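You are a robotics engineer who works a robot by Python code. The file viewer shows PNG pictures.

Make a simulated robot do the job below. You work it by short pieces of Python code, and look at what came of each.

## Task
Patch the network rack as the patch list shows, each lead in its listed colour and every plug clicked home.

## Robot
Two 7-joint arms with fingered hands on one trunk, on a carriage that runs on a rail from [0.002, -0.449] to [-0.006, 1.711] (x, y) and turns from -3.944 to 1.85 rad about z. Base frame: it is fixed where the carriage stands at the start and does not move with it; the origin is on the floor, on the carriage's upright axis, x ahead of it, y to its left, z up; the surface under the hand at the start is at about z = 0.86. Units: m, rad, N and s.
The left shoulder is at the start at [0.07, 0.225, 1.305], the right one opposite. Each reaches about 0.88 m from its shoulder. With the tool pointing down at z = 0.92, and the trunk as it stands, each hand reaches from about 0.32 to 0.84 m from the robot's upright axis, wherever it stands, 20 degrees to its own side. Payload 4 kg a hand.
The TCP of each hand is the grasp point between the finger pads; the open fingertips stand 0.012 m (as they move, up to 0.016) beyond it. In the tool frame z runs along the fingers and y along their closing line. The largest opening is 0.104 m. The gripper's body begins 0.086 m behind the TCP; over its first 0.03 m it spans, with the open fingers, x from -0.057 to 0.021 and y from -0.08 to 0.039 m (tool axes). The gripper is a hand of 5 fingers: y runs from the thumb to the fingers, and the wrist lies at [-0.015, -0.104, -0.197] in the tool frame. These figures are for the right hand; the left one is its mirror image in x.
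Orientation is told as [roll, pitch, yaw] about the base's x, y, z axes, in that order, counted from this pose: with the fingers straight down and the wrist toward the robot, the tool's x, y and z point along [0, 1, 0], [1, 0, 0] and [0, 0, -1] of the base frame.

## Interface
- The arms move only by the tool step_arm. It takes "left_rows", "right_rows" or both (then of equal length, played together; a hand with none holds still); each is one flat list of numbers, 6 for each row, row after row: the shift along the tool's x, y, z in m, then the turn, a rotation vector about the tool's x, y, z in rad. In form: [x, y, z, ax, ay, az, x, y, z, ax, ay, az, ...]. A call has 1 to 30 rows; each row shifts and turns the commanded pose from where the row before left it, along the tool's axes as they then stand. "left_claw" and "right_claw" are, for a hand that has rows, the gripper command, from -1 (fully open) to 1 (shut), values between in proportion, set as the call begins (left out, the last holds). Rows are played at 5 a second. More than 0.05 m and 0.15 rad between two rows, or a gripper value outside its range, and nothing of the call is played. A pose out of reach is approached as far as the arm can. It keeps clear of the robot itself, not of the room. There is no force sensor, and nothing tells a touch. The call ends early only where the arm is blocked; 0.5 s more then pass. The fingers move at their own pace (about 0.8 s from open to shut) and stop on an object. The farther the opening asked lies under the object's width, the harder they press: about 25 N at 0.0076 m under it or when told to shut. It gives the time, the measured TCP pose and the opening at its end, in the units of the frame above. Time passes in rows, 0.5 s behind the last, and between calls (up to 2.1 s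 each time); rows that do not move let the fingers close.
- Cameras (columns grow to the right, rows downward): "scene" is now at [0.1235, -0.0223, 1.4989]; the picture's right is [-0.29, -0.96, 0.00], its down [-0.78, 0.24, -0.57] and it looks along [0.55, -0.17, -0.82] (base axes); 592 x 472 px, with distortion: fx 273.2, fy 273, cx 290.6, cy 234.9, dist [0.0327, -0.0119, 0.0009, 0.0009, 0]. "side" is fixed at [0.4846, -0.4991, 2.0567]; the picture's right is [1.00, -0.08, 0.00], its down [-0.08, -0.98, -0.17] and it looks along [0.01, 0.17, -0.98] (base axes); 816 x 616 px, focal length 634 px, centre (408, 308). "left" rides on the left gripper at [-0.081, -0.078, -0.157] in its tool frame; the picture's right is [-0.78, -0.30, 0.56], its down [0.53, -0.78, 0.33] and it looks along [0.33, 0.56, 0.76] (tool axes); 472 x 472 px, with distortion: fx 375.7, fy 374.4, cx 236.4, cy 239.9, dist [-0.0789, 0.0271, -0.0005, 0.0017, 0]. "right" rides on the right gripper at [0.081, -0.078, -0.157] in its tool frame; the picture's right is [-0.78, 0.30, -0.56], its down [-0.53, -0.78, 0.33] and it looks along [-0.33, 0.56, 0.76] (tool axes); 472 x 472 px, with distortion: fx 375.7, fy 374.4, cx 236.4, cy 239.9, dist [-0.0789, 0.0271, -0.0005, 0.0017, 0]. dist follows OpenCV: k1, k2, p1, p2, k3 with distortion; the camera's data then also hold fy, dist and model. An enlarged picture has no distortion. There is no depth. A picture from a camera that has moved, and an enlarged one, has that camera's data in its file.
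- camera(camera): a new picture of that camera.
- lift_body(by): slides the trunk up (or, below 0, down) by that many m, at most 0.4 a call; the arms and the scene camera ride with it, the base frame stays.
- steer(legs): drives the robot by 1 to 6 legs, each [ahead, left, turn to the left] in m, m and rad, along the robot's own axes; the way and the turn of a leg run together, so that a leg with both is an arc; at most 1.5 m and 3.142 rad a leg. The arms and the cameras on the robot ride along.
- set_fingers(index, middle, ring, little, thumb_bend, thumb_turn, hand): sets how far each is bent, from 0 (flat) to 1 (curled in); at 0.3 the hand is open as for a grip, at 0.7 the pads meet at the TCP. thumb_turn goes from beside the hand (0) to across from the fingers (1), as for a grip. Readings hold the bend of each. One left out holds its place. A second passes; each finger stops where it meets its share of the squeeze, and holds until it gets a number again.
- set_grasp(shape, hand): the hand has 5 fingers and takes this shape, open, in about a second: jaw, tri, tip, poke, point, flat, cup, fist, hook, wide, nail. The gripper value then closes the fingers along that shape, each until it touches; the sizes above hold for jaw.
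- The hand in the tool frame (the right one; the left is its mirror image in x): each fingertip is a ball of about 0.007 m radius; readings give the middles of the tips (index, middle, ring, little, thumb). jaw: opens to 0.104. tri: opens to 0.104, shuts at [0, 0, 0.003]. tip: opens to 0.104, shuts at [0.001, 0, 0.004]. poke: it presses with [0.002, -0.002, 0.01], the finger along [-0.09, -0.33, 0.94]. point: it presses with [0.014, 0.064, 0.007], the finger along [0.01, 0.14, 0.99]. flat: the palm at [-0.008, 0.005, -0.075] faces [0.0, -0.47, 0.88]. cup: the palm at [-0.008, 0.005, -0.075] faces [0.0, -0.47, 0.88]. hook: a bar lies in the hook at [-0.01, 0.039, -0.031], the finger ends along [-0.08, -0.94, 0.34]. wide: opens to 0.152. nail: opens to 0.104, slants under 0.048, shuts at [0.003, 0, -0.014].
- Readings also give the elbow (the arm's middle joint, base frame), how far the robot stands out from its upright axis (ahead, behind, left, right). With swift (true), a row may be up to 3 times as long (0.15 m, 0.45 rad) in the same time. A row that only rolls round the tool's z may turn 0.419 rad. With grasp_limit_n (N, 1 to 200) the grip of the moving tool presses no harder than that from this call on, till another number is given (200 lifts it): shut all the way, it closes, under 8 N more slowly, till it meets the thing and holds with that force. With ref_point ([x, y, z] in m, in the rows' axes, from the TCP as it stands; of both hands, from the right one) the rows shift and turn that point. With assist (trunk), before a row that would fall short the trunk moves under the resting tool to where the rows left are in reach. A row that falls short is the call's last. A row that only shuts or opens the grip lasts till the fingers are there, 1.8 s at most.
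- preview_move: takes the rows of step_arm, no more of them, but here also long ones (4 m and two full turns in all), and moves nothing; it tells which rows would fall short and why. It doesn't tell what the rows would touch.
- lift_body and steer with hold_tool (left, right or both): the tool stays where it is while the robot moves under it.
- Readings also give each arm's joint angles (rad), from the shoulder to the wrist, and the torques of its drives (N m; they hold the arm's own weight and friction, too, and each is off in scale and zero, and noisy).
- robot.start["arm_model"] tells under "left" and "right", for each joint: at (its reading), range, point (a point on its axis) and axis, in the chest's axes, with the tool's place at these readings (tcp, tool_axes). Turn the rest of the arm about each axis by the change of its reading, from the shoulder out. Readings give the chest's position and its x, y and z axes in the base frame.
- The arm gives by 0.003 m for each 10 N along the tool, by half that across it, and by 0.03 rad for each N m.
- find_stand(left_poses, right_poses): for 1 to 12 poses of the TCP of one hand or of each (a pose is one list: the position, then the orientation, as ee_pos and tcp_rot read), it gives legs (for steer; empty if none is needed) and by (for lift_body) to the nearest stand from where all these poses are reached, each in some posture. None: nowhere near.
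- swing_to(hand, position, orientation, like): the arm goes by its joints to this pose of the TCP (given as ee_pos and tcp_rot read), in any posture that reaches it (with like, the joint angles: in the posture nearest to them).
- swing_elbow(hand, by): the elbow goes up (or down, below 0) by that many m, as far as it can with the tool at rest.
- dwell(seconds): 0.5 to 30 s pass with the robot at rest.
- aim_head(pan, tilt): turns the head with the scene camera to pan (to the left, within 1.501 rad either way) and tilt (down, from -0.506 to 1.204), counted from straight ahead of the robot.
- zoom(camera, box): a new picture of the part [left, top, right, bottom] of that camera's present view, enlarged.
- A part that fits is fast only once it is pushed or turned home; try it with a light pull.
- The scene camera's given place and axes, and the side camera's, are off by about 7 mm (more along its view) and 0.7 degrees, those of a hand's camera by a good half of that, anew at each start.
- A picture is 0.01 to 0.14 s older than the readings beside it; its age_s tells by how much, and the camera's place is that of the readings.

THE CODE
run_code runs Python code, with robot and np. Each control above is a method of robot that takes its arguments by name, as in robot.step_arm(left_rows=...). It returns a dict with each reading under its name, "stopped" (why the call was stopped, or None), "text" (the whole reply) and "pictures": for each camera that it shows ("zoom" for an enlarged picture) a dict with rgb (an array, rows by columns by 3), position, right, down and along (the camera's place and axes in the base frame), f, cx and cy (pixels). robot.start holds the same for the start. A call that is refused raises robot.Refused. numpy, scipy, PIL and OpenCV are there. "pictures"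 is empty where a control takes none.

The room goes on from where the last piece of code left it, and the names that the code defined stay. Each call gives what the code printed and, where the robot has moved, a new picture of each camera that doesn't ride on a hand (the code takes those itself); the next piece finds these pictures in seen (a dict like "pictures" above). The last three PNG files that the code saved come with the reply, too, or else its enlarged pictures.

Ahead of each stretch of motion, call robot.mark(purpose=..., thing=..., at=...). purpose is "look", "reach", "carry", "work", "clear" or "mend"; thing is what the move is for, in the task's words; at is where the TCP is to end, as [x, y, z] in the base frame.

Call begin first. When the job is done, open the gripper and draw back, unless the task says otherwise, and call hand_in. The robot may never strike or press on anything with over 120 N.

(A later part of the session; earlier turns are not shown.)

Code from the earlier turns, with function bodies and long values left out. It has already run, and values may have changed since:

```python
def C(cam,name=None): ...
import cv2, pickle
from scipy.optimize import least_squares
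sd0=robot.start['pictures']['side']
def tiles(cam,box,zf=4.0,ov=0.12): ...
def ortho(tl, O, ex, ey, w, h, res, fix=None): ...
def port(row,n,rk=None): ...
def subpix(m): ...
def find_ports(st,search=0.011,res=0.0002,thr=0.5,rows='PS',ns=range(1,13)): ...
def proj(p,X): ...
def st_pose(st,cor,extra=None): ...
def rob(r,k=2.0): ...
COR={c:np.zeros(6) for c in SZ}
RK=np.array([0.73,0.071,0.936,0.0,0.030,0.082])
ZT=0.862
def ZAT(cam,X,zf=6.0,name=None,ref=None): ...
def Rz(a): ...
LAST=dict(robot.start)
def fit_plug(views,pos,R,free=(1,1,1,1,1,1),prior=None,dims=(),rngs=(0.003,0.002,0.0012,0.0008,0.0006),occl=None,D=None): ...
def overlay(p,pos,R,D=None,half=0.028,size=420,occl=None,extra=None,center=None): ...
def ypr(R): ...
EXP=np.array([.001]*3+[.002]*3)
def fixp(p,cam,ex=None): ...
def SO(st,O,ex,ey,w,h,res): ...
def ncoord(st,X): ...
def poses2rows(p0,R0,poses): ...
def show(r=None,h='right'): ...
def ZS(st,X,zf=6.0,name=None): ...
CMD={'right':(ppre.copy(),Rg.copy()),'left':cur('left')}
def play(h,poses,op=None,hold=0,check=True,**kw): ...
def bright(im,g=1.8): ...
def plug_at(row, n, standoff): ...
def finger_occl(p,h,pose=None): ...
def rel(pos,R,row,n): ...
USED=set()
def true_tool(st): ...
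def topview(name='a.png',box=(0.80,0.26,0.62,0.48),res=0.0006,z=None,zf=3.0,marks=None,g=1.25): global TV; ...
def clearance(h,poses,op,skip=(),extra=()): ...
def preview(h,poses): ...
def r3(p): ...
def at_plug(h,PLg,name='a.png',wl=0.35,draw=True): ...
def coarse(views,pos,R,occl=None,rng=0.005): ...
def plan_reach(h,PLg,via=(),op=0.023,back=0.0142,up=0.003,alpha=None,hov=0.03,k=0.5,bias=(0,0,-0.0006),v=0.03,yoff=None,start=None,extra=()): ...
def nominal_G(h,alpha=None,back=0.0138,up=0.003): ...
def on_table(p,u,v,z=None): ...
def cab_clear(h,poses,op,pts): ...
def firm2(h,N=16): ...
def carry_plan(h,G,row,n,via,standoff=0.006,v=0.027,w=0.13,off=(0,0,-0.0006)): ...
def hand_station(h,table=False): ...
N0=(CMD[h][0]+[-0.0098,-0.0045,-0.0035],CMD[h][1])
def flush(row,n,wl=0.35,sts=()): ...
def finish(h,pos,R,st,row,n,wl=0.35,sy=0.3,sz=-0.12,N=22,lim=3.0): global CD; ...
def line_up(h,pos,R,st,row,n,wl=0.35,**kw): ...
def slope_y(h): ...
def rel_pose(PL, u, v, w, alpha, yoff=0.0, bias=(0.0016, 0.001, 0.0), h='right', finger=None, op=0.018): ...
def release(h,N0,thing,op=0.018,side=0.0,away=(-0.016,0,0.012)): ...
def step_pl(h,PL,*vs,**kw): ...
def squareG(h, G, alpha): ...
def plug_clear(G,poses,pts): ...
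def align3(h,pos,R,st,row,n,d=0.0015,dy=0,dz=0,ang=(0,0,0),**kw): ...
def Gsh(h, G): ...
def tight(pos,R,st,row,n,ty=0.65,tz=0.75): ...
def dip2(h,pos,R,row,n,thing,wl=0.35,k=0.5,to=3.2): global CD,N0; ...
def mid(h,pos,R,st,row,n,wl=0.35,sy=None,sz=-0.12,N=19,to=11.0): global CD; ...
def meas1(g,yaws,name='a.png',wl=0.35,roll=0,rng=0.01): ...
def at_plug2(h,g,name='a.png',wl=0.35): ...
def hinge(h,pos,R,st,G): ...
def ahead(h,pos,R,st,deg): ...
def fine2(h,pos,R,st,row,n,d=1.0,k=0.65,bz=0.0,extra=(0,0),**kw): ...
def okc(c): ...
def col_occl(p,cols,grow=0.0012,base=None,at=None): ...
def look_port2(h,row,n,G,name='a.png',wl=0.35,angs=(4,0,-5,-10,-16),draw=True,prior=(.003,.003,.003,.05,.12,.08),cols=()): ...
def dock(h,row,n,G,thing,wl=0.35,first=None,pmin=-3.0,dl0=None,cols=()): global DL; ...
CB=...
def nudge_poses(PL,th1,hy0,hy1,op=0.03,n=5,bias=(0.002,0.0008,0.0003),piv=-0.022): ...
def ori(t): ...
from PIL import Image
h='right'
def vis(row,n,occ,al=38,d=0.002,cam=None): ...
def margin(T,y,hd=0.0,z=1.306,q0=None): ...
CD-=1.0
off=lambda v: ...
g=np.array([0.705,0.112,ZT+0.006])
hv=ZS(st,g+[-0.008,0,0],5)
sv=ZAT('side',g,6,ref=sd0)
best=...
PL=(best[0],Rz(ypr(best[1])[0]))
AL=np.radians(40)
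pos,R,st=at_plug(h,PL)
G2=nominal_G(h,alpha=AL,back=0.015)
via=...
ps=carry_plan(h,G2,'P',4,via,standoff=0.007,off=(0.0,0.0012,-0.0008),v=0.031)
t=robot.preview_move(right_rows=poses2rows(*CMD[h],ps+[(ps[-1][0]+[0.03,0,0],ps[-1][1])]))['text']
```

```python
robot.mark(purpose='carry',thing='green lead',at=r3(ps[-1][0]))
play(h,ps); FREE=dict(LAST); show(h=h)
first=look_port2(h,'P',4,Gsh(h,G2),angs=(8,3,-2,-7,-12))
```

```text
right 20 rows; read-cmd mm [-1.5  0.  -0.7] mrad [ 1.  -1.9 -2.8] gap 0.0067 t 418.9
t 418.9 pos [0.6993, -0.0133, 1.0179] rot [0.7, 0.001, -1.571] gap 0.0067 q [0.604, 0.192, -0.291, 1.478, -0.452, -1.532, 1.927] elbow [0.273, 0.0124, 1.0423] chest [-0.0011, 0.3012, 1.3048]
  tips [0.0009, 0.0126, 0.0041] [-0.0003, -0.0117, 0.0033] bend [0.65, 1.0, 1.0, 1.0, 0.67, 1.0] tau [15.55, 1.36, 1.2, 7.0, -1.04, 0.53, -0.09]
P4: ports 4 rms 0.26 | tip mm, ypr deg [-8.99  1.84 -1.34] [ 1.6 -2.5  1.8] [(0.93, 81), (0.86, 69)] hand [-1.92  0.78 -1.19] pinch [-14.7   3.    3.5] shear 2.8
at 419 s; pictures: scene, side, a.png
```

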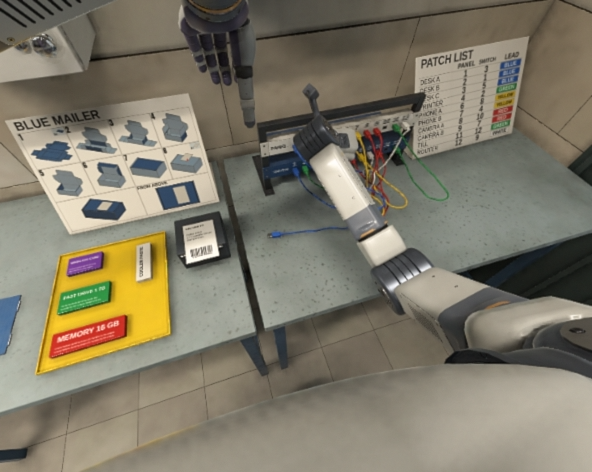

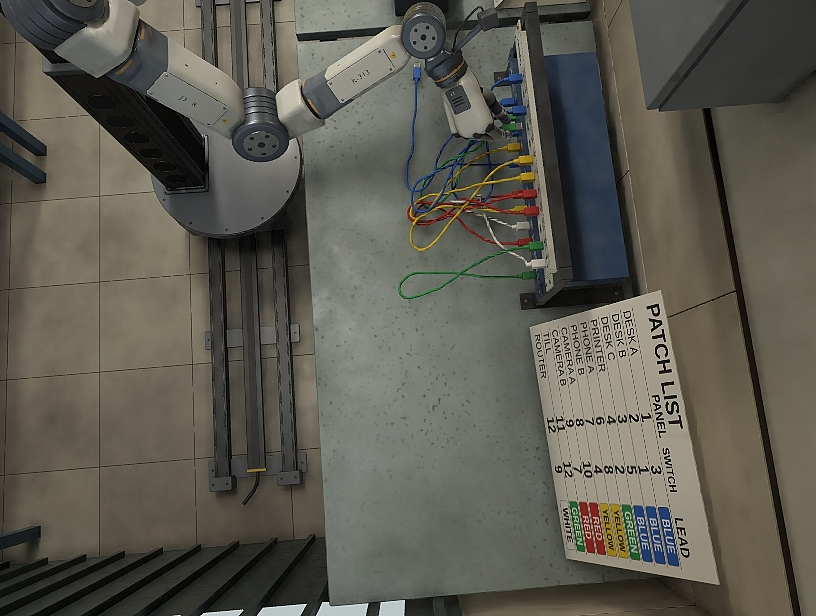

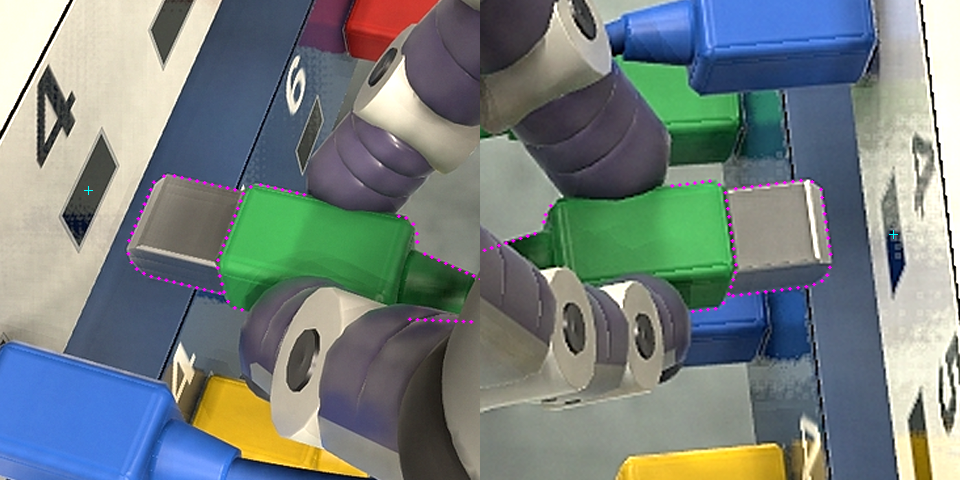

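```python
pos,R,st,ok=dock(h,'P',4,G2,'green lead',first=first)
if ok:
    pos,R,st=mid(h,pos,R,st,'P',4,sz=-0.08)
    if CD>10: pos,R,st=finish(h,pos,R,st,'P',4,sy=slope_y(h)*0.9,sz=-0.1)
show(h=h)
```

```text
hinge -2.1 expect 0.0
right 3 rows; read-cmd mm [-2.5 -0.7 -1.2] mrad [ 2.2 -0.6 -9.2] gap 0.0067 t 419.9
P4: ports 3 rms 0.54 | tip mm, ypr deg [-1.84 -0.63  0.12] [ 0.6 -2.5  5.6] [(0.83, 81), (0.73, 71)] hand [-2.82  0.22 -0.75] pinch [-14.9   3.5   3.8] shear 2.8
hinge -2.3 creep 0.0 pred [-1.84 -0.63  0.12] [ 0.6 -2.5  5.6]
right 4 rows; read-cmd mm [-0.8 -0.2 -1.7] mrad [  2.9 -10.4  -6. ] gap 0.0067 t 421.2
P4: ports 3 rms 1.14 | tip mm, ypr deg [-0.12  0.75  0.01] [-0.4 -2.2 -0.8] [(0.9, 69), (0.84, 55)] hand [-1.69  0.96 -0.87] pinch [-14.9   3.4   3.8] shear 2.8
hinge -1.5 creep 0.0 pred [-0.12  0.75  0.01] [-0.4 -2.2 -0.8]
right 2 rows; read-cmd mm [-3.3 -1.2 -1.7] mrad [ 3.  -8.4 -6.2] gap 0.0067 t 421.8
P4 in: tip,ypr [ 2.11  0.09 -0.06] [ 0.4 -2.6 -0.5] [(0.89, 65), (0.88, 48)] pin [-0.1 -1.3] ports 3 hand [-2.87  0.77 -0.43] force [ 4.4 -0.4 -0.3] index u,w [-14.2   4.9] thumb u,w [-14.6   2.7] shear 2.8
right 4 rows; read-cmd mm [-4.9 -1.4  0.9] mrad [  1.   -7.4 -13.3] gap 0.0062 t 423.0
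P4 in: tip,ypr [ 4.39  0.32 -0.14] [ 1.9  1.1 -0.6] [(0.76, 58), (0.89, 37)] pin [-0.6  0.4] ports 3 hand [-5.12 -1.17  0.24] force [12.1  1.9 -1.5] index u,w [-11.6   4.9] thumb u,w [-13.1   3. ] shear 6.5
right 5 rows; read-cmd mm [-8.6 -3.6  0.6] mrad [  1.   -5.4 -15.5] gap 0.0056 t 424.5
P4 in: tip,ypr [12.94  0.07 -0.27] [-0.2  0.4 -0.1] [(0.77, 44), (0.83, 24)] pin [ 0.2 -0.1] ports 2 hand [-7.87 -2.98  1.  ] force [18.2  2.8 -2.3] index u,w [-10.8   5.3] thumb u,w [-13.1   3.3] shear 6.5
t 424.5 pos [0.7234, -0.0119, 1.0209] rot [0.707, -0.095, -1.619] gap 0.0056 q [0.716, 0.197, -0.421, 1.299, -0.501, -1.532, 2.032] elbow [0.2998, 0.0158, 1.0608] chest [-0.005, 0.3009, 1.3042]
  tips [0.0009, 0.0126, 0.0041] [-0.0016, -0.0095, 0.0019] bend [0.65, 1.0, 1.0, 1.0, 0.67, 1.0] tau [19.74, -2.06, 0.45, 6.77, -0.43, 3.06, 0.08]
at 424 s; pictures: scene, side, a.png, b.png, c.png
```

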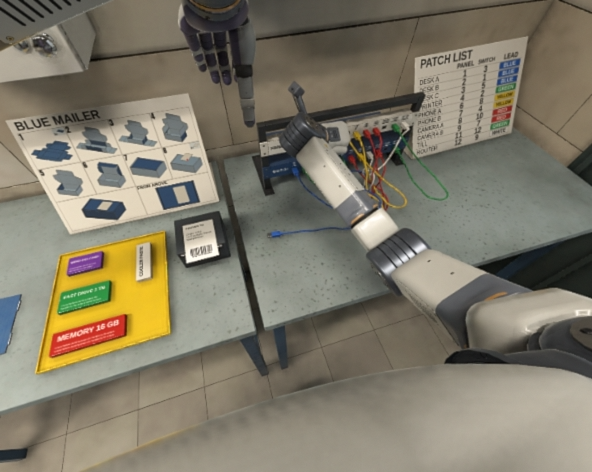

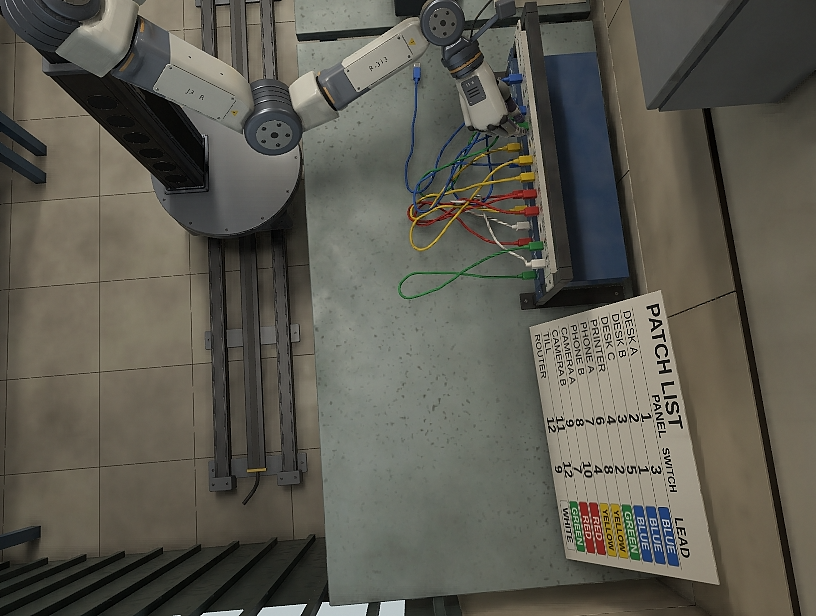

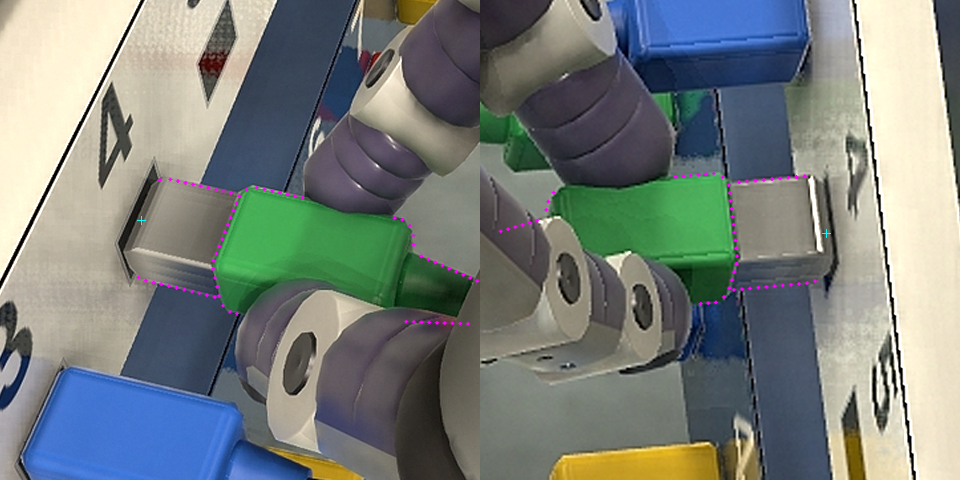

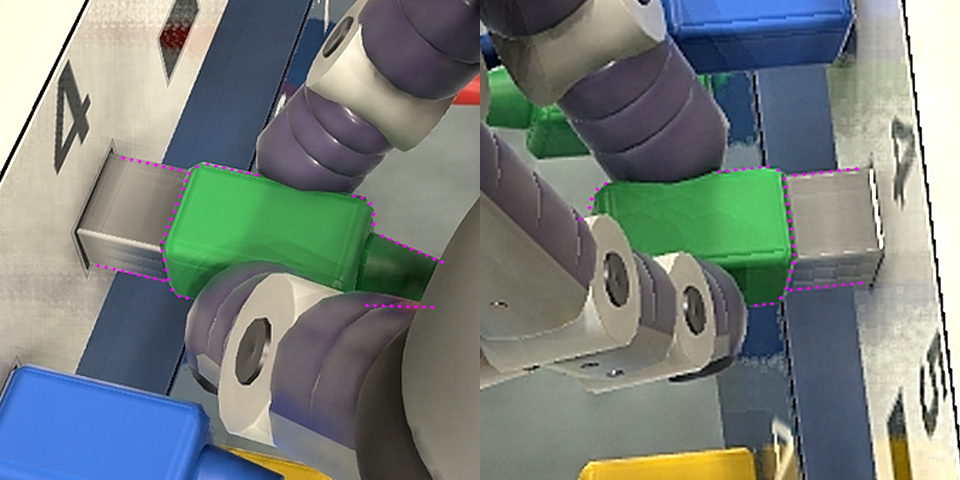

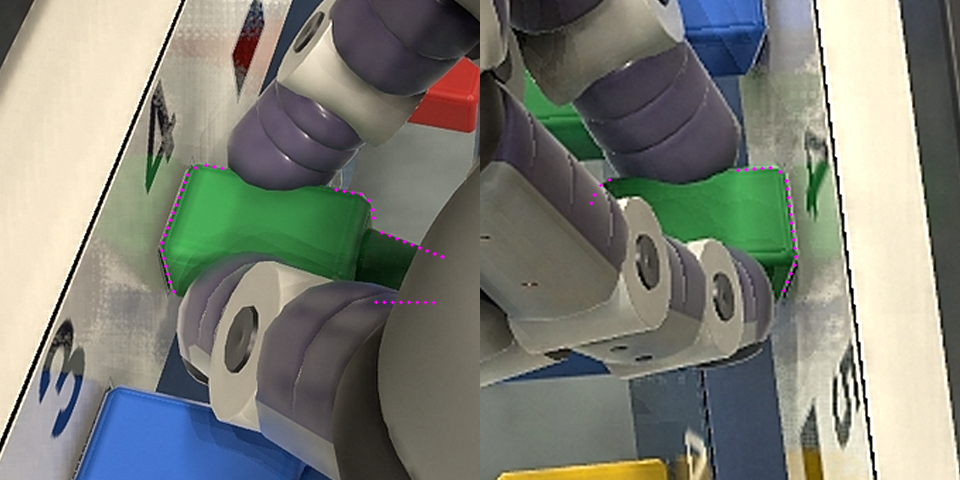

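```python
USED.add(('P',4))
im=topview('b.png',box=(0.80,0.30,0.50,0.38),res=0.0005,zf=4.0)
X=on_table(fixp(sd0,'side'),417,67); print(X)
PL=meas1(X[:2],(75,85,95),name='a.png',rng=0.014)
AL=np.radians(38)
Lq=(N0[0]+[-0.018,-0.0005,0.026],N0[1])
ps=plan_reach(h,PL,via=[((0.65,0.03,1.05),0.12),((0.585,0.13,0.985),0.65)],alpha=AL,back=0.0165,yoff=np.radians(-1),hov=0.025,k=0.2,op=0.022,bias=(0.0012,0.0005,0.0012),v=0.033,start=Lq)
preview(h,[Lq]+ps)
```

```text
[0.5633 0.2027 0.8671]
plug [0.5622 0.1999 0.8671] [83.4  3.2  0.2] [(0.85, 101)]
clearance {'table': (2.2, 16, 6)}
19 rows: every row is in reach
at 424 s; pictures: scene, side, b.png, a.png
```

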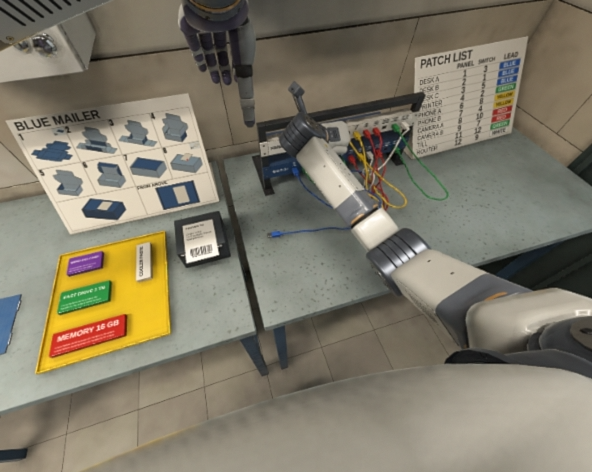

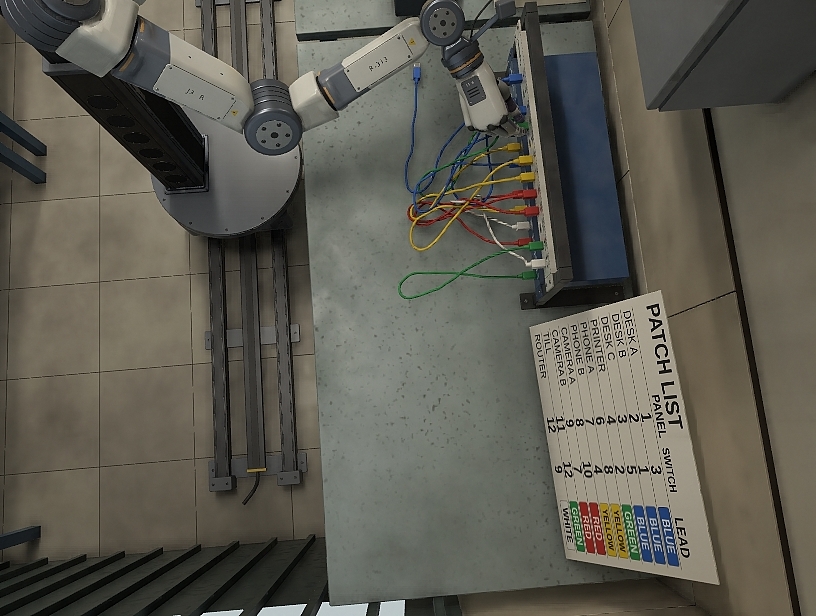

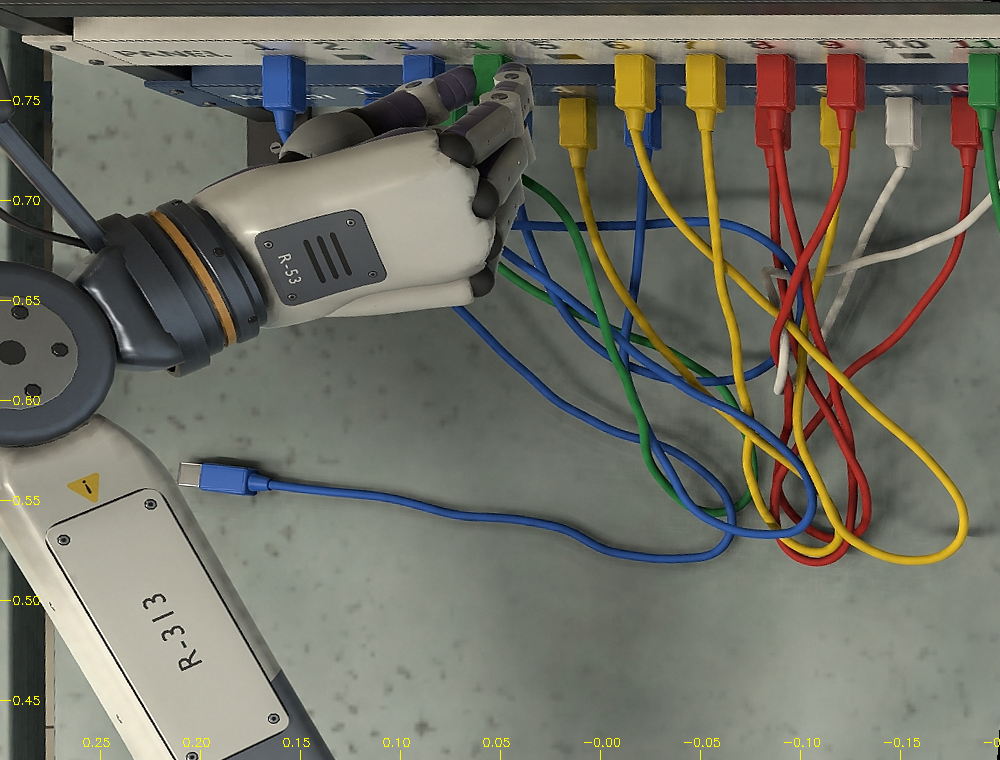

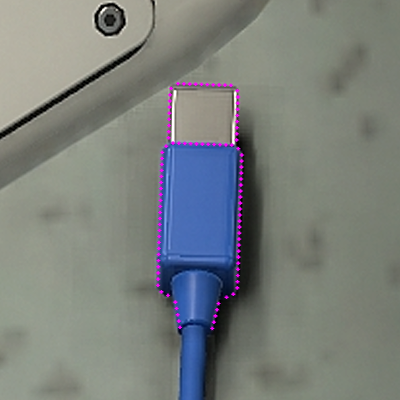

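```python
release(h,N0,'green lead',op=0.016,side=-0.0005,away=(-0.018,0,0.026))
robot.mark(purpose='reach',thing='blue lead',at=r3(ps[-1][0]))
play(h,ps,op=0.022)
im=flush('P',4); Image.fromarray(im).save('b.png')
pos,R,st=at_plug(h,PL); show(h=h); print(okc(st['c']))
```

```text
right 2 rows; read-cmd mm [-0.5  0.3 -0. ] mrad [  1.9 -11.4  -3.9] gap 0.0052 t 425.3
right 4 rows; read-cmd mm [-1.4 -0.9 -0.9] mrad [ 1.  -8.3 -7.2] gap 0.0146 t 426.5
right 18 rows; read-cmd mm [ 0.2  0.9 -0.2] mrad [ 1.7 -8.3 -9.4] gap 0.0226 t 430.7
P 4 [12.77  0.27  0.05] [ 0.9 -0.2  0.3] [(0.8, 81)]
ports 0 None | pinch centre in plug frame mm [-15.7  -0.9   3.4] yaw diff -1.0 moved [ 1.4  0.7 -0.3] [(0.93, 100)] hand [ 0.89  0.99 -0.66] [  3.1 -10.6 -10.6]
t 430.7 pos [0.5638, 0.1827, 0.8728] rot [0.666, -0.008, -0.142] gap 0.0226 q [0.333, 0.609, -0.705, 1.67, 0.578, -0.651, 1.035] elbow [0.1737, -0.1079, 1.04] chest [-0.0018, 0.301, 1.3056]
  tips [0.001, 0.0173, 0.0039] [0.0014, -0.0189, 0.0031] bend [0.62, 0.93, 0.95, 0.96, 0.62, 1.0] tau [9.86, 4.24, 4.32, 6.01, -0.44, 0.74, -0.11]
True
at 431 s; pictures: scene, side, b.png, a.png
```

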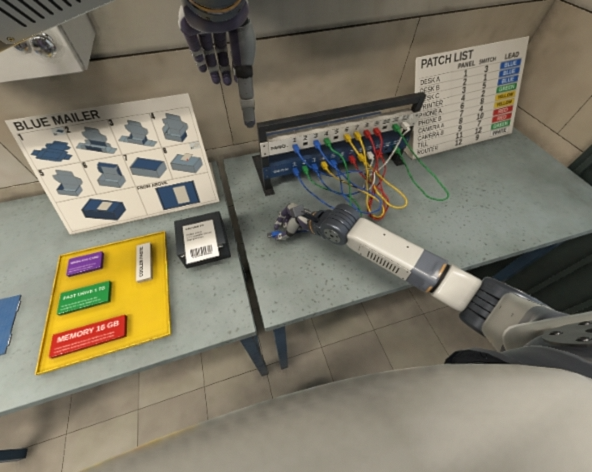

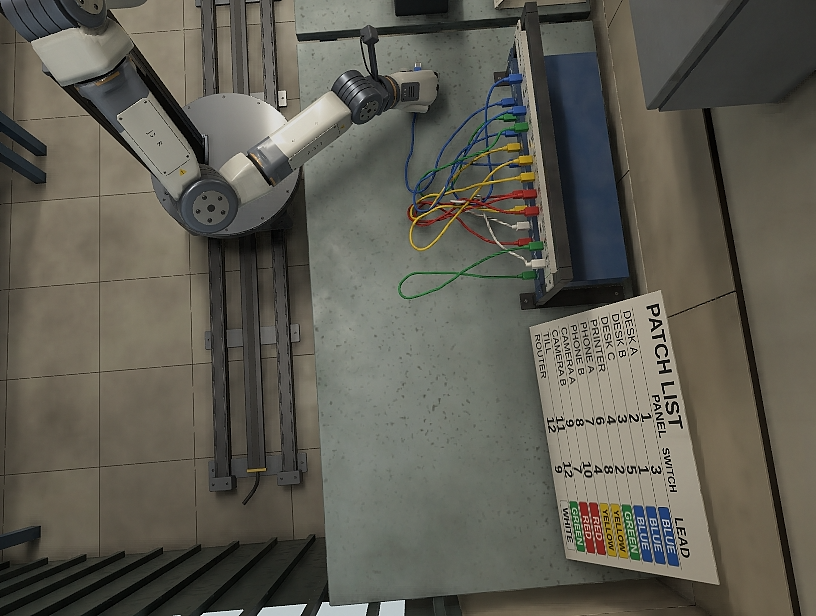

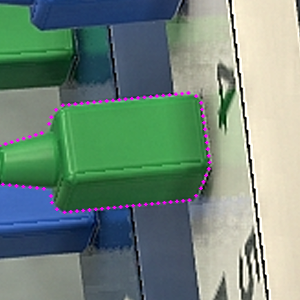

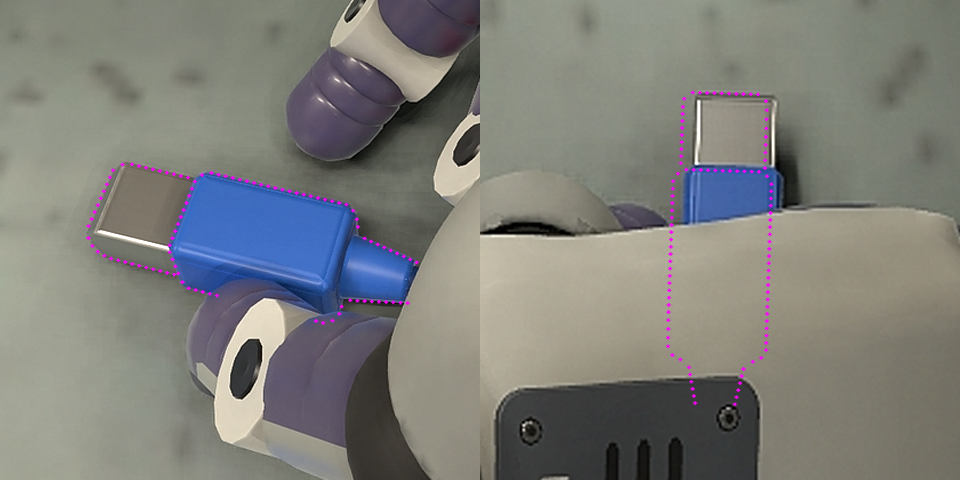

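```python
sep=firm2(h,17)
G2=nominal_G(h,alpha=AL,back=0.016)
via=[((0.562,0.176,0.897),0.08),((0.565,0.12,0.98),0.55),((0.615,0.057,1.034),0.95),((0.672,0.049,1.027),1.0)]
ps=carry_plan(h,G2,'P',2,via,standoff=0.006,off=(0.0005,0.0004,0.0002),v=0.031)
t=robot.preview_move(right_rows=poses2rows(*CMD[h],ps+[(ps[-1][0]+[0.03,0,0],ps[-1][1])]))['text']; print(len(ps),t.split('\n')[0]); print(clearance(h,ps,0.010))
print(cab_clear(h,ps[-6:],0.010,CB['P1']))
if 0.0215<sep<0.026 and t.startswith('every row'):
    robot.mark(purpose='carry',thing='blue lead',at=r3(ps[-1][0]))
    play(h,ps); FREE=dict(LAST); show(h=h)
    first=look_port2(h,'P',2,Gsh(h,G2),angs=(3,-2,-7,-12))
```

```text
right 1 rows; read-cmd mm [ 0.2  0.8 -0.4] mrad [  0.5  -9.2 -13.4] gap 0.007 t 432.2
t 432.2 pos [0.5638, 0.1826, 0.8726] rot [0.665, -0.009, -0.146] gap 0.007 q [0.333, 0.609, -0.705, 1.67, 0.576, -0.653, 1.037] elbow [0.1737, -0.1079, 1.04] chest [-0.0016, 0.3011, 1.3056]
  tips [0.0013, 0.011, 0.004] [0.0016, -0.0127, 0.0033] bend [0.65, 0.97, 0.99, 1.0, 0.67, 1.0] tau [10.15, 3.92, 4.3, 5.76, -0.31, 0.8, -0.15]
sep 23.7 shear -0.7
18 every row is in reach
{'P3b': (3.9, 17, 1), 'P1b': (4.8, 17, 6), 'P1': (5.7, 17, 6), 'P3': (8.2, 17, 0)}
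[(66, 6, -35), (49, 6, -34), (28, 6, -29), (14, 6, -20), (7, 6, -13), (6, 6, -4)]
right 18 rows; read-cmd mm [-2.2 -0.3 -0.1] mrad [ 7.  -3.8 -7.8] gap 0.0091 t 436.4
t 436.4 pos [0.699, 0.0474, 1.0196] rot [0.667, 0.007, -1.576] gap 0.0091 q [0.646, 0.084, -0.354, 1.436, -0.524, -1.621, 1.957] elbow [0.2876, 0.0527, 1.0453] chest [-0.0015, 0.3011, 1.3051]
  tips [0.0015, 0.0125, 0.0037] [0.0016, -0.0127, 0.0033] bend [0.65, 1.0, 1.0, 1.0, 0.66, 1.0] tau [15.74, 0.07, 0.75, 6.88, -1.02, 0.53, -0.1]
P2: ports 2 rms 0.11 | tip mm, ypr deg [-7.12  0.55  1.82] [ 1.  -4.7  2.8] [(0.9, 83), (0.85, 75)] hand [-1.62  0.56 -0.89] pinch [-15.8   3.    2.7] shear -0.2
at 436 s; pictures: scene, side, a.png
```

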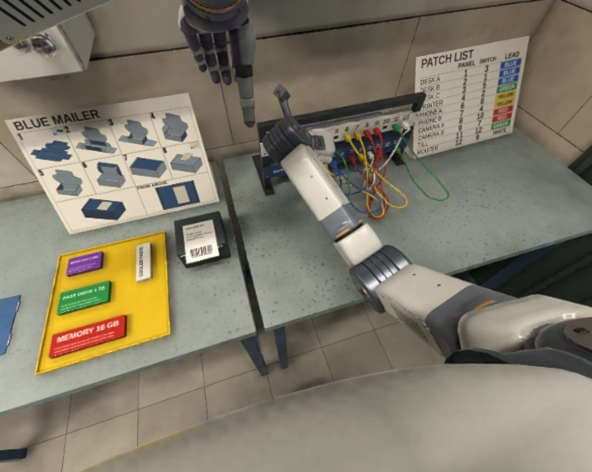

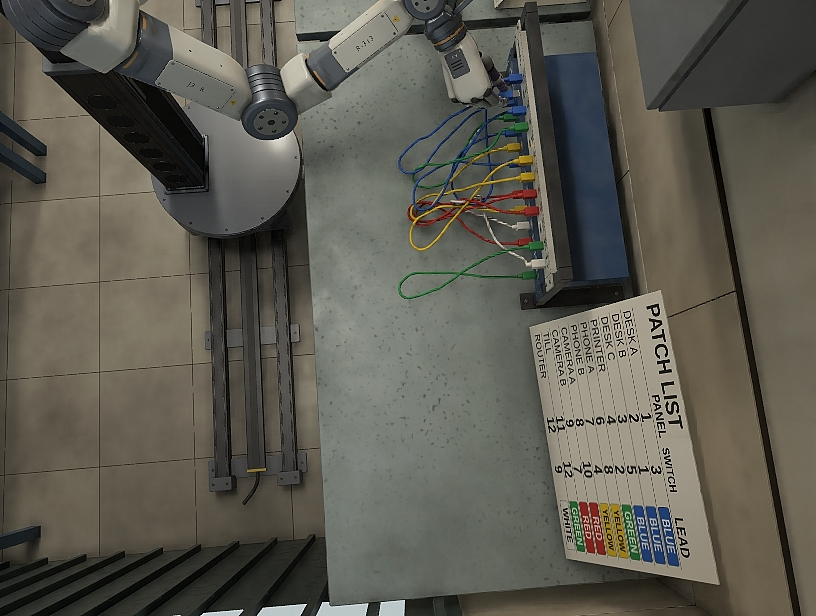

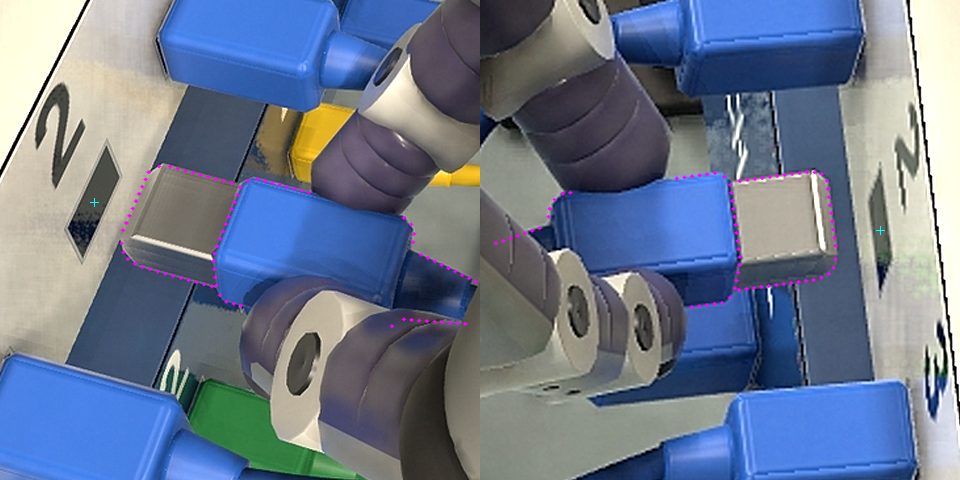

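```python
st0=first[2]; v_=np.array([-np.sin(RK[3]),np.cos(RK[3]),0]); EX=-v_; EY=np.array([0,0,-1.])
stt=dict(st0); stt['tiles']=tiles(h,[0,0,260,400],2.3)
O=port('P',1)-EX*0.02-EY*0.032; im=SO(stt,O,EX,EY,0.19,0.05,0.0002); Image.fromarray(im).save('a.png')
Image.fromarray(st0['full']['rgb']).save('b.png')
```

```text
at 436 s; pictures: a.png, b.png
```

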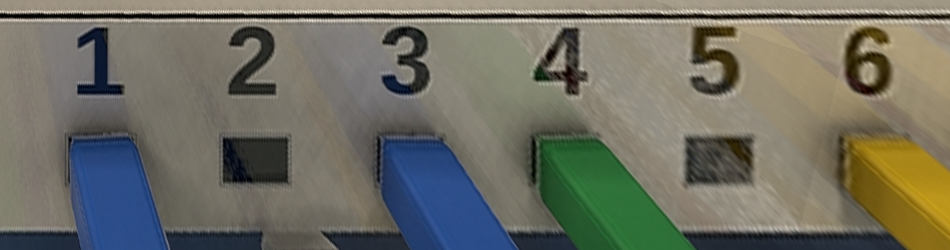

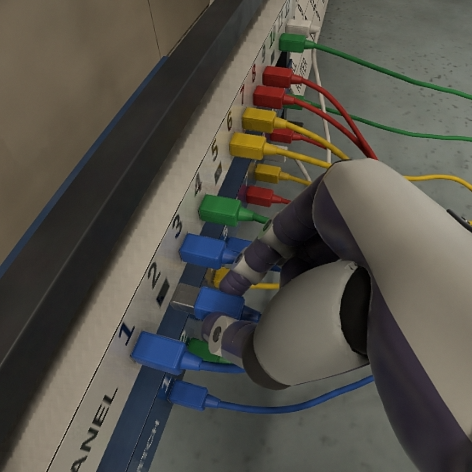

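```python
LM={}
for n in range(1,6):
    X=port('P',n)+[0,0,0.0196]; w,hh=0.016,0.015
    LM[n]=(X,SO(stt,X-EX*w/2-EY*hh/2,EX,EY,w,hh,0.0002).astype(np.float32).mean(2))
def find_lm(st,search):
    out={}
    for n,(X,T) in LM.items():
        w=0.016+2*search; hh=0.015+2*search; O=X-EX*w/2-EY*hh/2; im=SO(st,O,EX,EY,w,hh,0.0002)
        if (im.sum(2)==0).mean()>0.15: continue
        s=subpix(cv2.matchTemplate(im.astype(np.float32).mean(2),T,cv2.TM_CCOEFF_NORMED))
        if s is None or s[2]<0.7: continue
        Xm=O+EX*(s[0]*0.0002+0.008)+EY*(s[1]*0.0002+0.0075); out[('L',n)]=(ncoord(st,Xm)[0],s[2],Xm-X)
    return out
hand_station_ports=hand_station
def hand_station(h,table=False):
    full=C(h); st=dict(cam=h,tiles=[full],full=full,ports={},rms=None)
    q=fixp(full,h); uv=proj(q,np.array([x for x,_ in LM.values()]+[port('P',2),port('P',5)]))
    st['tiles']=tiles(h,[max(uv[:,0].min()-30,0),max(uv[:,1].min()-30,0),min(uv[:,0].max()+30,472),min(uv[:,1].max()+30,472)],2.3)
    for srch in (0.006,0.002):
        pt=find_lm(st,srch); pt.update({k:v for k,v in find_ports(st,search=srch,thr=0.75,rows='P',ns=(5,)).items()})
        if len(pt)<2: continue
        st['ports']=pt; X=np.array([LM[k[1]][0] if k[0]=='L' else port(*k) for k in pt]); ob=np.array([b[0] for b in pt.values()])
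        def res(x):
            o,R=st_pose(st,COR,x); c=(X-o)@R
            return np.r_[rob(((c[:,:2]/c[:,2:]-ob)*c[:,2:]).ravel()/0.00008),x/EXP]
        s=least_squares(res,st.get('ex',np.zeros(6)),x_scale=0.001); st['ex']=s.x; st['rms']=round(float(np.sqrt(np.mean(s.fun[:-6]**2))),2)
    return st
s2=hand_station(h); print({k:(round(float(v[1]),2),np.round(v[2]*1e3,2)) for k,v in s2['ports'].items()},s2['rms'],np.round(s2['ex']*1e3,2),np.round(st0['ex']*1e3,2))
first=look_port2(h,'P',2,Gsh(h,G2),angs=(-2,-7))
```

```text
{('L', 1): (1.0, array([-0.  ,  0.01, -0.  ])), ('L', 2): (1.0, array([ 0.  , -0.01, -0.  ])), ('L', 3): (0.99, array([-0.  ,  0.01, -0.01])), ('L', 4): (0.96, array([-0.  ,  0.  , -0.01])), ('L', 5): (0.98, array([-0.  ,  0.01, -0.03])), ('P', 5): (0.94, array([ 0.  , -0.01,  0.06]))} 0.22 [ 0.09 -0.76 -0.2   0.54  0.1  -0.12] [ 0.11 -0.72 -0.31  0.08  0.02 -0.26]
P2: ports 6 rms 0.22 | tip mm, ypr deg [-7.11  0.57  1.8 ] [ 1.  -4.7  2.9] [(0.93, 83), (0.86, 76)] hand [-1.64  0.6  -0.82] pinch [-15.8   3.1   2.8] shear -0.2
at 436 s; pictures: a.png
```

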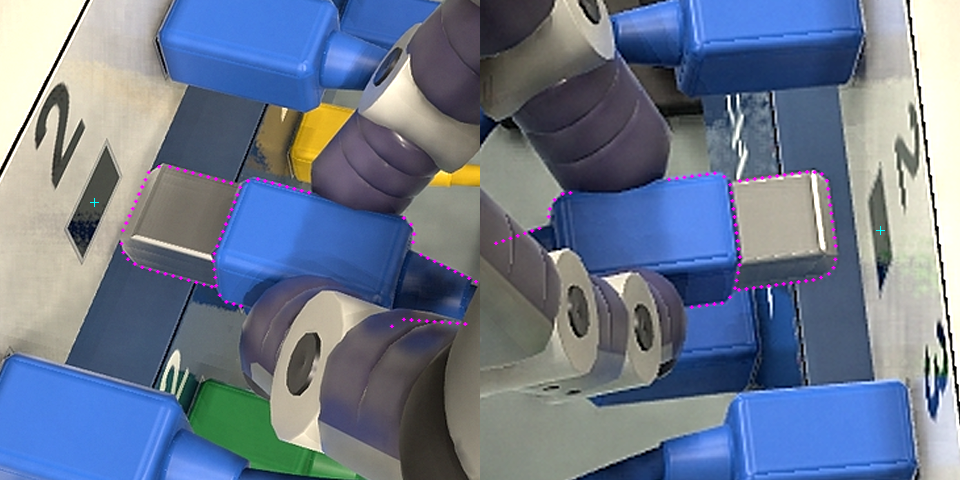

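```python
pos,R,st,ok=dock(h,'P',2,G2,'blue lead',first=first)
show(h=h)
```

```text
hinge -4.3 expect 0.0
right 3 rows; read-cmd mm [-1.5 -1.1 -0.5] mrad [ 2.2 -9.6 -7.9] gap 0.0083 t 437.4
P2: ports 6 rms 0.81 | tip mm, ypr deg [-0.95 -0.46  0.56] [-0.2 -3.2  1.1] [(0.9, 72), (0.87, 60)] hand [-1.37 -0.05 -1.61] pinch [-15.8   2.8   2.5] shear -0.2
hinge -4.2 creep 0.0 pred [-0.95 -0.46  0.56] [-0.2 -3.2  1.1]
right 3 rows; read-cmd mm [-2.7 -1.4 -0.3] mrad [ 2.2 -9.6 -7.9] gap 0.0083 t 438.2
P2 in: tip,ypr [ 1.8  -0.39  0.04] [-0.3 -2.4 -0.1] [(0.87, 67), (0.83, 53)] pin [-0.2 -1.1] ports 6 hand [-2.63 -0.21 -1.5 ] force [4.2 0.8 0.1] index u,w [-14.3   2.7] thumb u,w [-14.1   2.3] shear -0.2
t 438.2 pos [0.7086, 0.0467, 1.0192] rot [0.644, -0.033, -1.591] gap 0.0083 q [0.689, 0.068, -0.37, 1.354, -0.552, -1.621, 1.957] elbow [0.298, 0.0581, 1.0517] chest [-0.0018, 0.3011, 1.3051]
  tips [0.0015, 0.0125, 0.0037] [0.0016, -0.0127, 0.0033] bend [0.66, 1.0, 1.0, 1.0, 0.67, 1.0] tau [17.43, -1.01, 1.1, 6.6, -1.05, 0.82, -0.03]
at 438 s; pictures: scene, side, a.png, b.png
```

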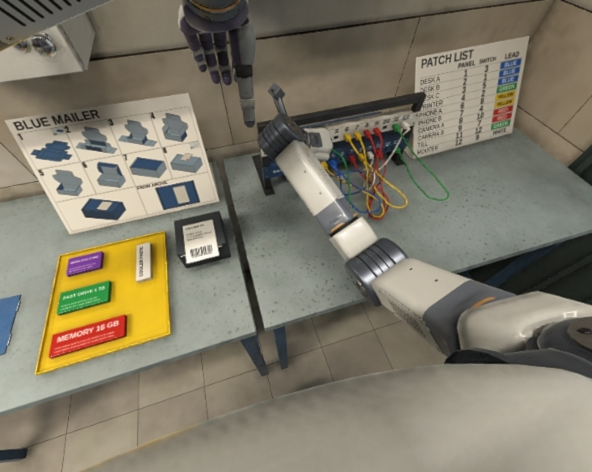

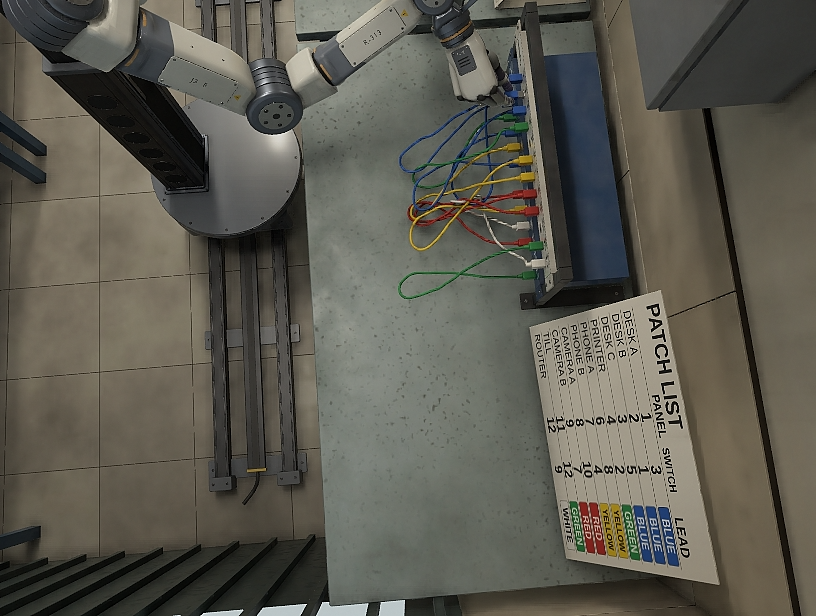

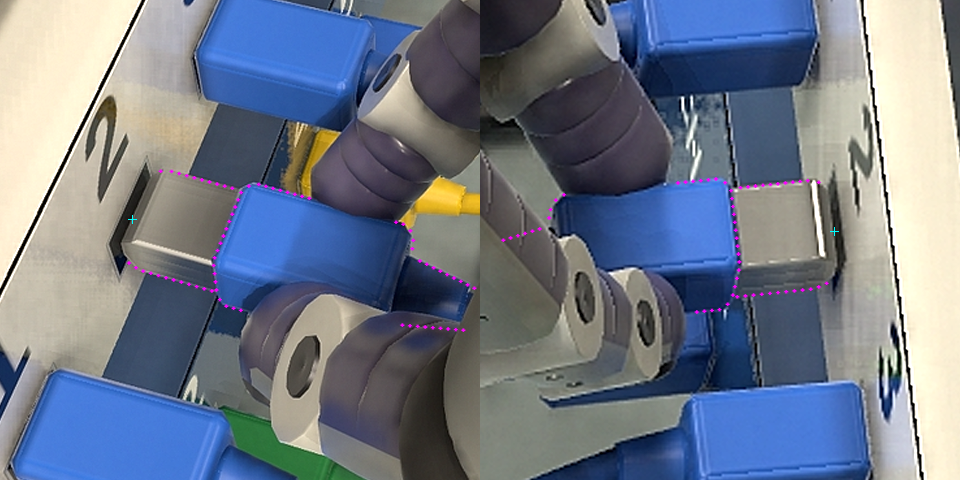

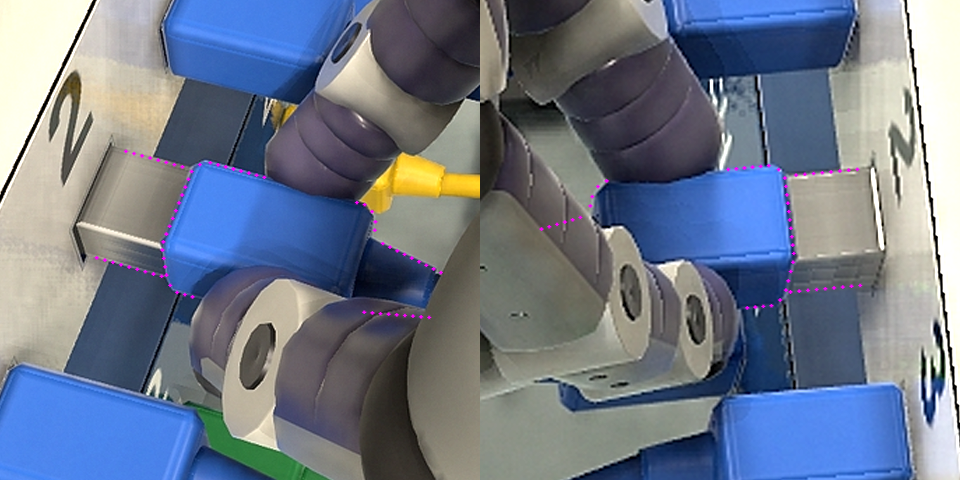

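```python
pos,R,st=mid(h,pos,R,st,'P',2,sz=-0.08,sy=slope_y(h)*1.15)
if CD>10: pos,R,st=finish(h,pos,R,st,'P',2,sy=slope_y(h)*0.9,sz=-0.1)
show(h=h)
```

```text
right 4 rows; read-cmd mm [-3.1 -1.3  0.4] mrad [  1.3  -6.6 -12. ] gap 0.0078 t 439.4
P2 in: tip,ypr [ 7.38  0.24 -0.23] [1.  1.6 0.7] [(0.83, 52), (0.79, 39)] pin [-0.2  0.5] ports 6 hand [-3.36 -1.15 -0.27] force [7.6 1.9 0.8] index u,w [-13.4   3.3] thumb u,w [-13.   3.] shear 0.2
right 5 rows; read-cmd mm [-8.2 -4.2  0.3] mrad [  0.3  -4.5 -18. ] gap 0.0077 t 440.7
P2 in: tip,ypr [12.68 -0.13 -0.53] [-1.3  1.4 -0.5] [(0.78, 45), (0.77, 31)] pin [0.5 0.1] ports 6 hand [-8.86 -3.37  0.42] force [18.4  5.  -1. ] index u,w [-12.1   2.3] thumb u,w [-14.4   2.5] shear 3.7
t 440.7 pos [0.7226, 0.0499, 1.0192] rot [0.639, -0.035, -1.601] gap 0.0077 q [0.745, 0.056, -0.387, 1.253, -0.543, -1.604, 1.99] elbow [0.3106, 0.0638, 1.0669] chest [-0.0051, 0.2994, 1.3058]
  tips [0.0012, 0.0127, 0.004] [-0.0003, -0.0105, 0.0019] bend [0.64, 1.0, 1.0, 1.0, 0.67, 1.0] tau [21.05, -3.93, -0.33, 7.18, -0.17, 3.45, 0.13]
at 441 s; pictures: scene, side, c.png
```

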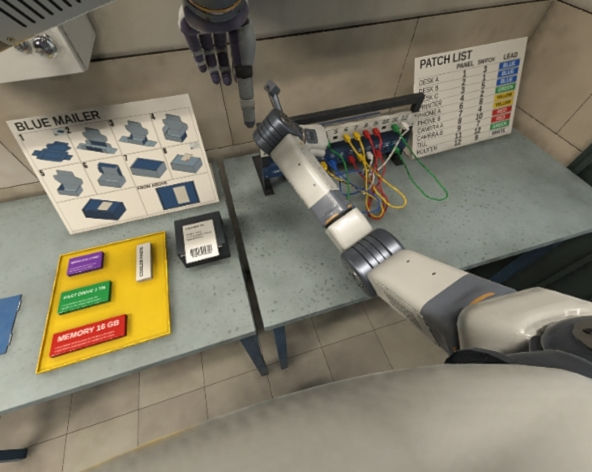

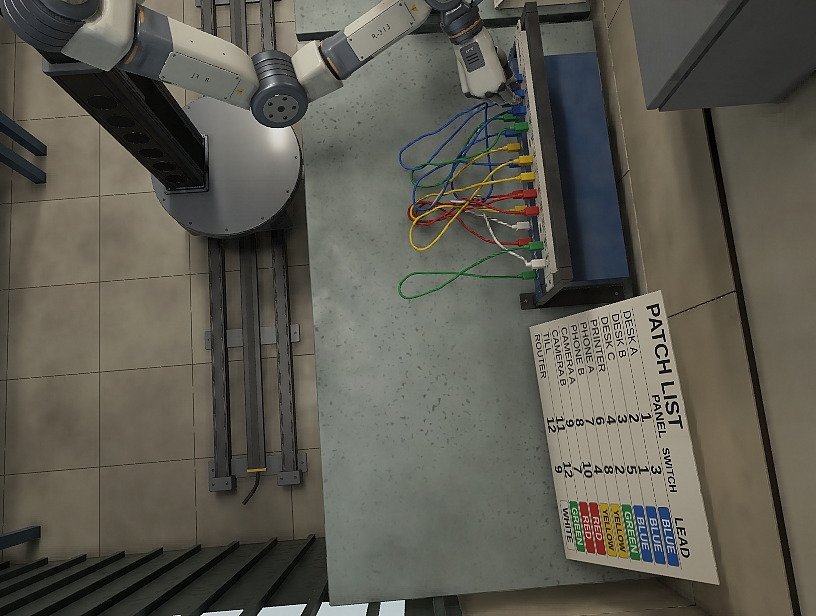

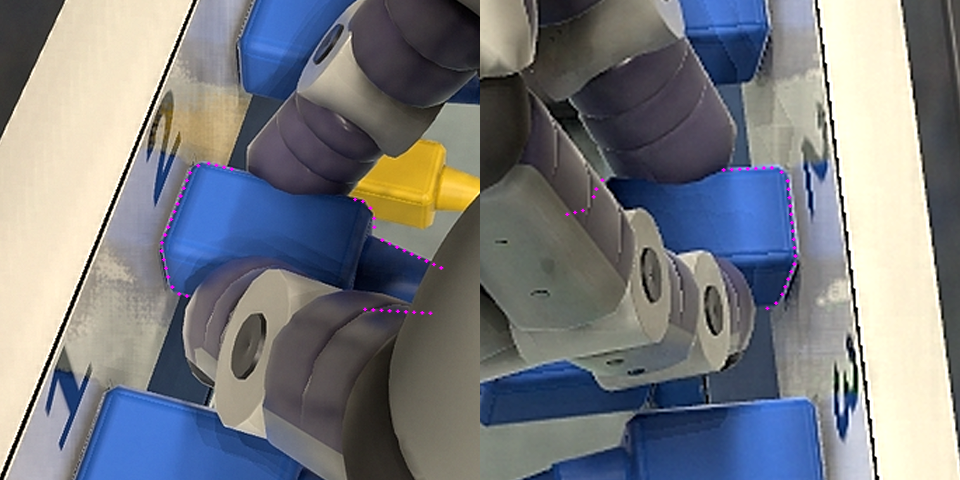

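```python
c=port('P',2)+[-0.004,0,0.005]
sv=ZAT('side',c,6,ref=sd0); sv['wl']=0.35
st=hand_station(h); hv=ZS(st,c,2.2); hv['wl']=0.35
print(st['rms'],{k:np.round(v[2]*1e3,2) for k,v in st['ports'].items()})
T=true_tool(st)
for n in (1,2,3,4):
    for nm,p in (('side',sv),('hand',hv)):
        try:
            pos_,R_,D,info,sd=fit_plug([p],*plug_at('P',n,-0.0125),occl=[finger_occl(p,h,T)],prior=(.003,.0002,.0002,.01,.01,.01),rngs=(0.0015,0.001,0.0008,0.0006))
            print(n,nm,*rel(pos_,R_,'P',n),info)
        except Exception as e: print(n,nm,'-')
# plane of the plugs' top faces, seen from the side camera
z=port('P',2)[2]+0.0059
im=ortho([sv],np.array([port('P',2)[0]+0.012,port('P',2)[1]+0.05,z]),EX,np.array([-np.cos(RK[3]),-np.sin(RK[3]),0]),0.12,0.04,0.000125)
Image.fromarray(bright(im,1.3)).save('a.png'); Image.fromarray(bright(hv['rgb'],1.4)).resize((944,944),Image.LANCZOS).save('b.png')
```

```text
0.79 {('L', 1): array([ 0.  , -0.03, -0.09]), ('L', 2): array([ 0.  , -0.01,  0.01]), ('L', 3): array([ 0.  , -0.05,  0.06]), ('L', 4): array([-0.  ,  0.18, -0.01]), ('L', 5): array([-0.  ,  0.29,  0.18]), ('P', 5): array([ 0.  , -0.45, -0.28])}
1 side [12.73 -0.12 -0.08] [ 0.3 -0.1  0. ] [(0.85, 33)]
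1 hand [12.57 -0.02  0.  ] [ 0.7  0.1 -0.2] [(0.81, 47)]
2 side [12.82  0.08  0.05] [-0.1  0.1  0. ] [(0.7, 30)]
2 hand [12.72  0.04 -0.05] [-0.5 -0.3 -0. ] [(0.8, 45)]
3 side [12.69  0.24  0.1 ] [ 0.2 -0.1  0.1] [(0.75, 76)]
3 hand [12.49  0.08 -0.07] [-0. -0.  0.] [(0.96, 26)]
4 side [12.82  0.13  0.05] [ 0.6 -0.3  0.1] [(0.8, 81)]
4 hand [12.45 -0.03  0.04] [ 0.3  0.3 -0. ] [(1.0, 35)]
at 441 s; pictures: a.png, b.png
```

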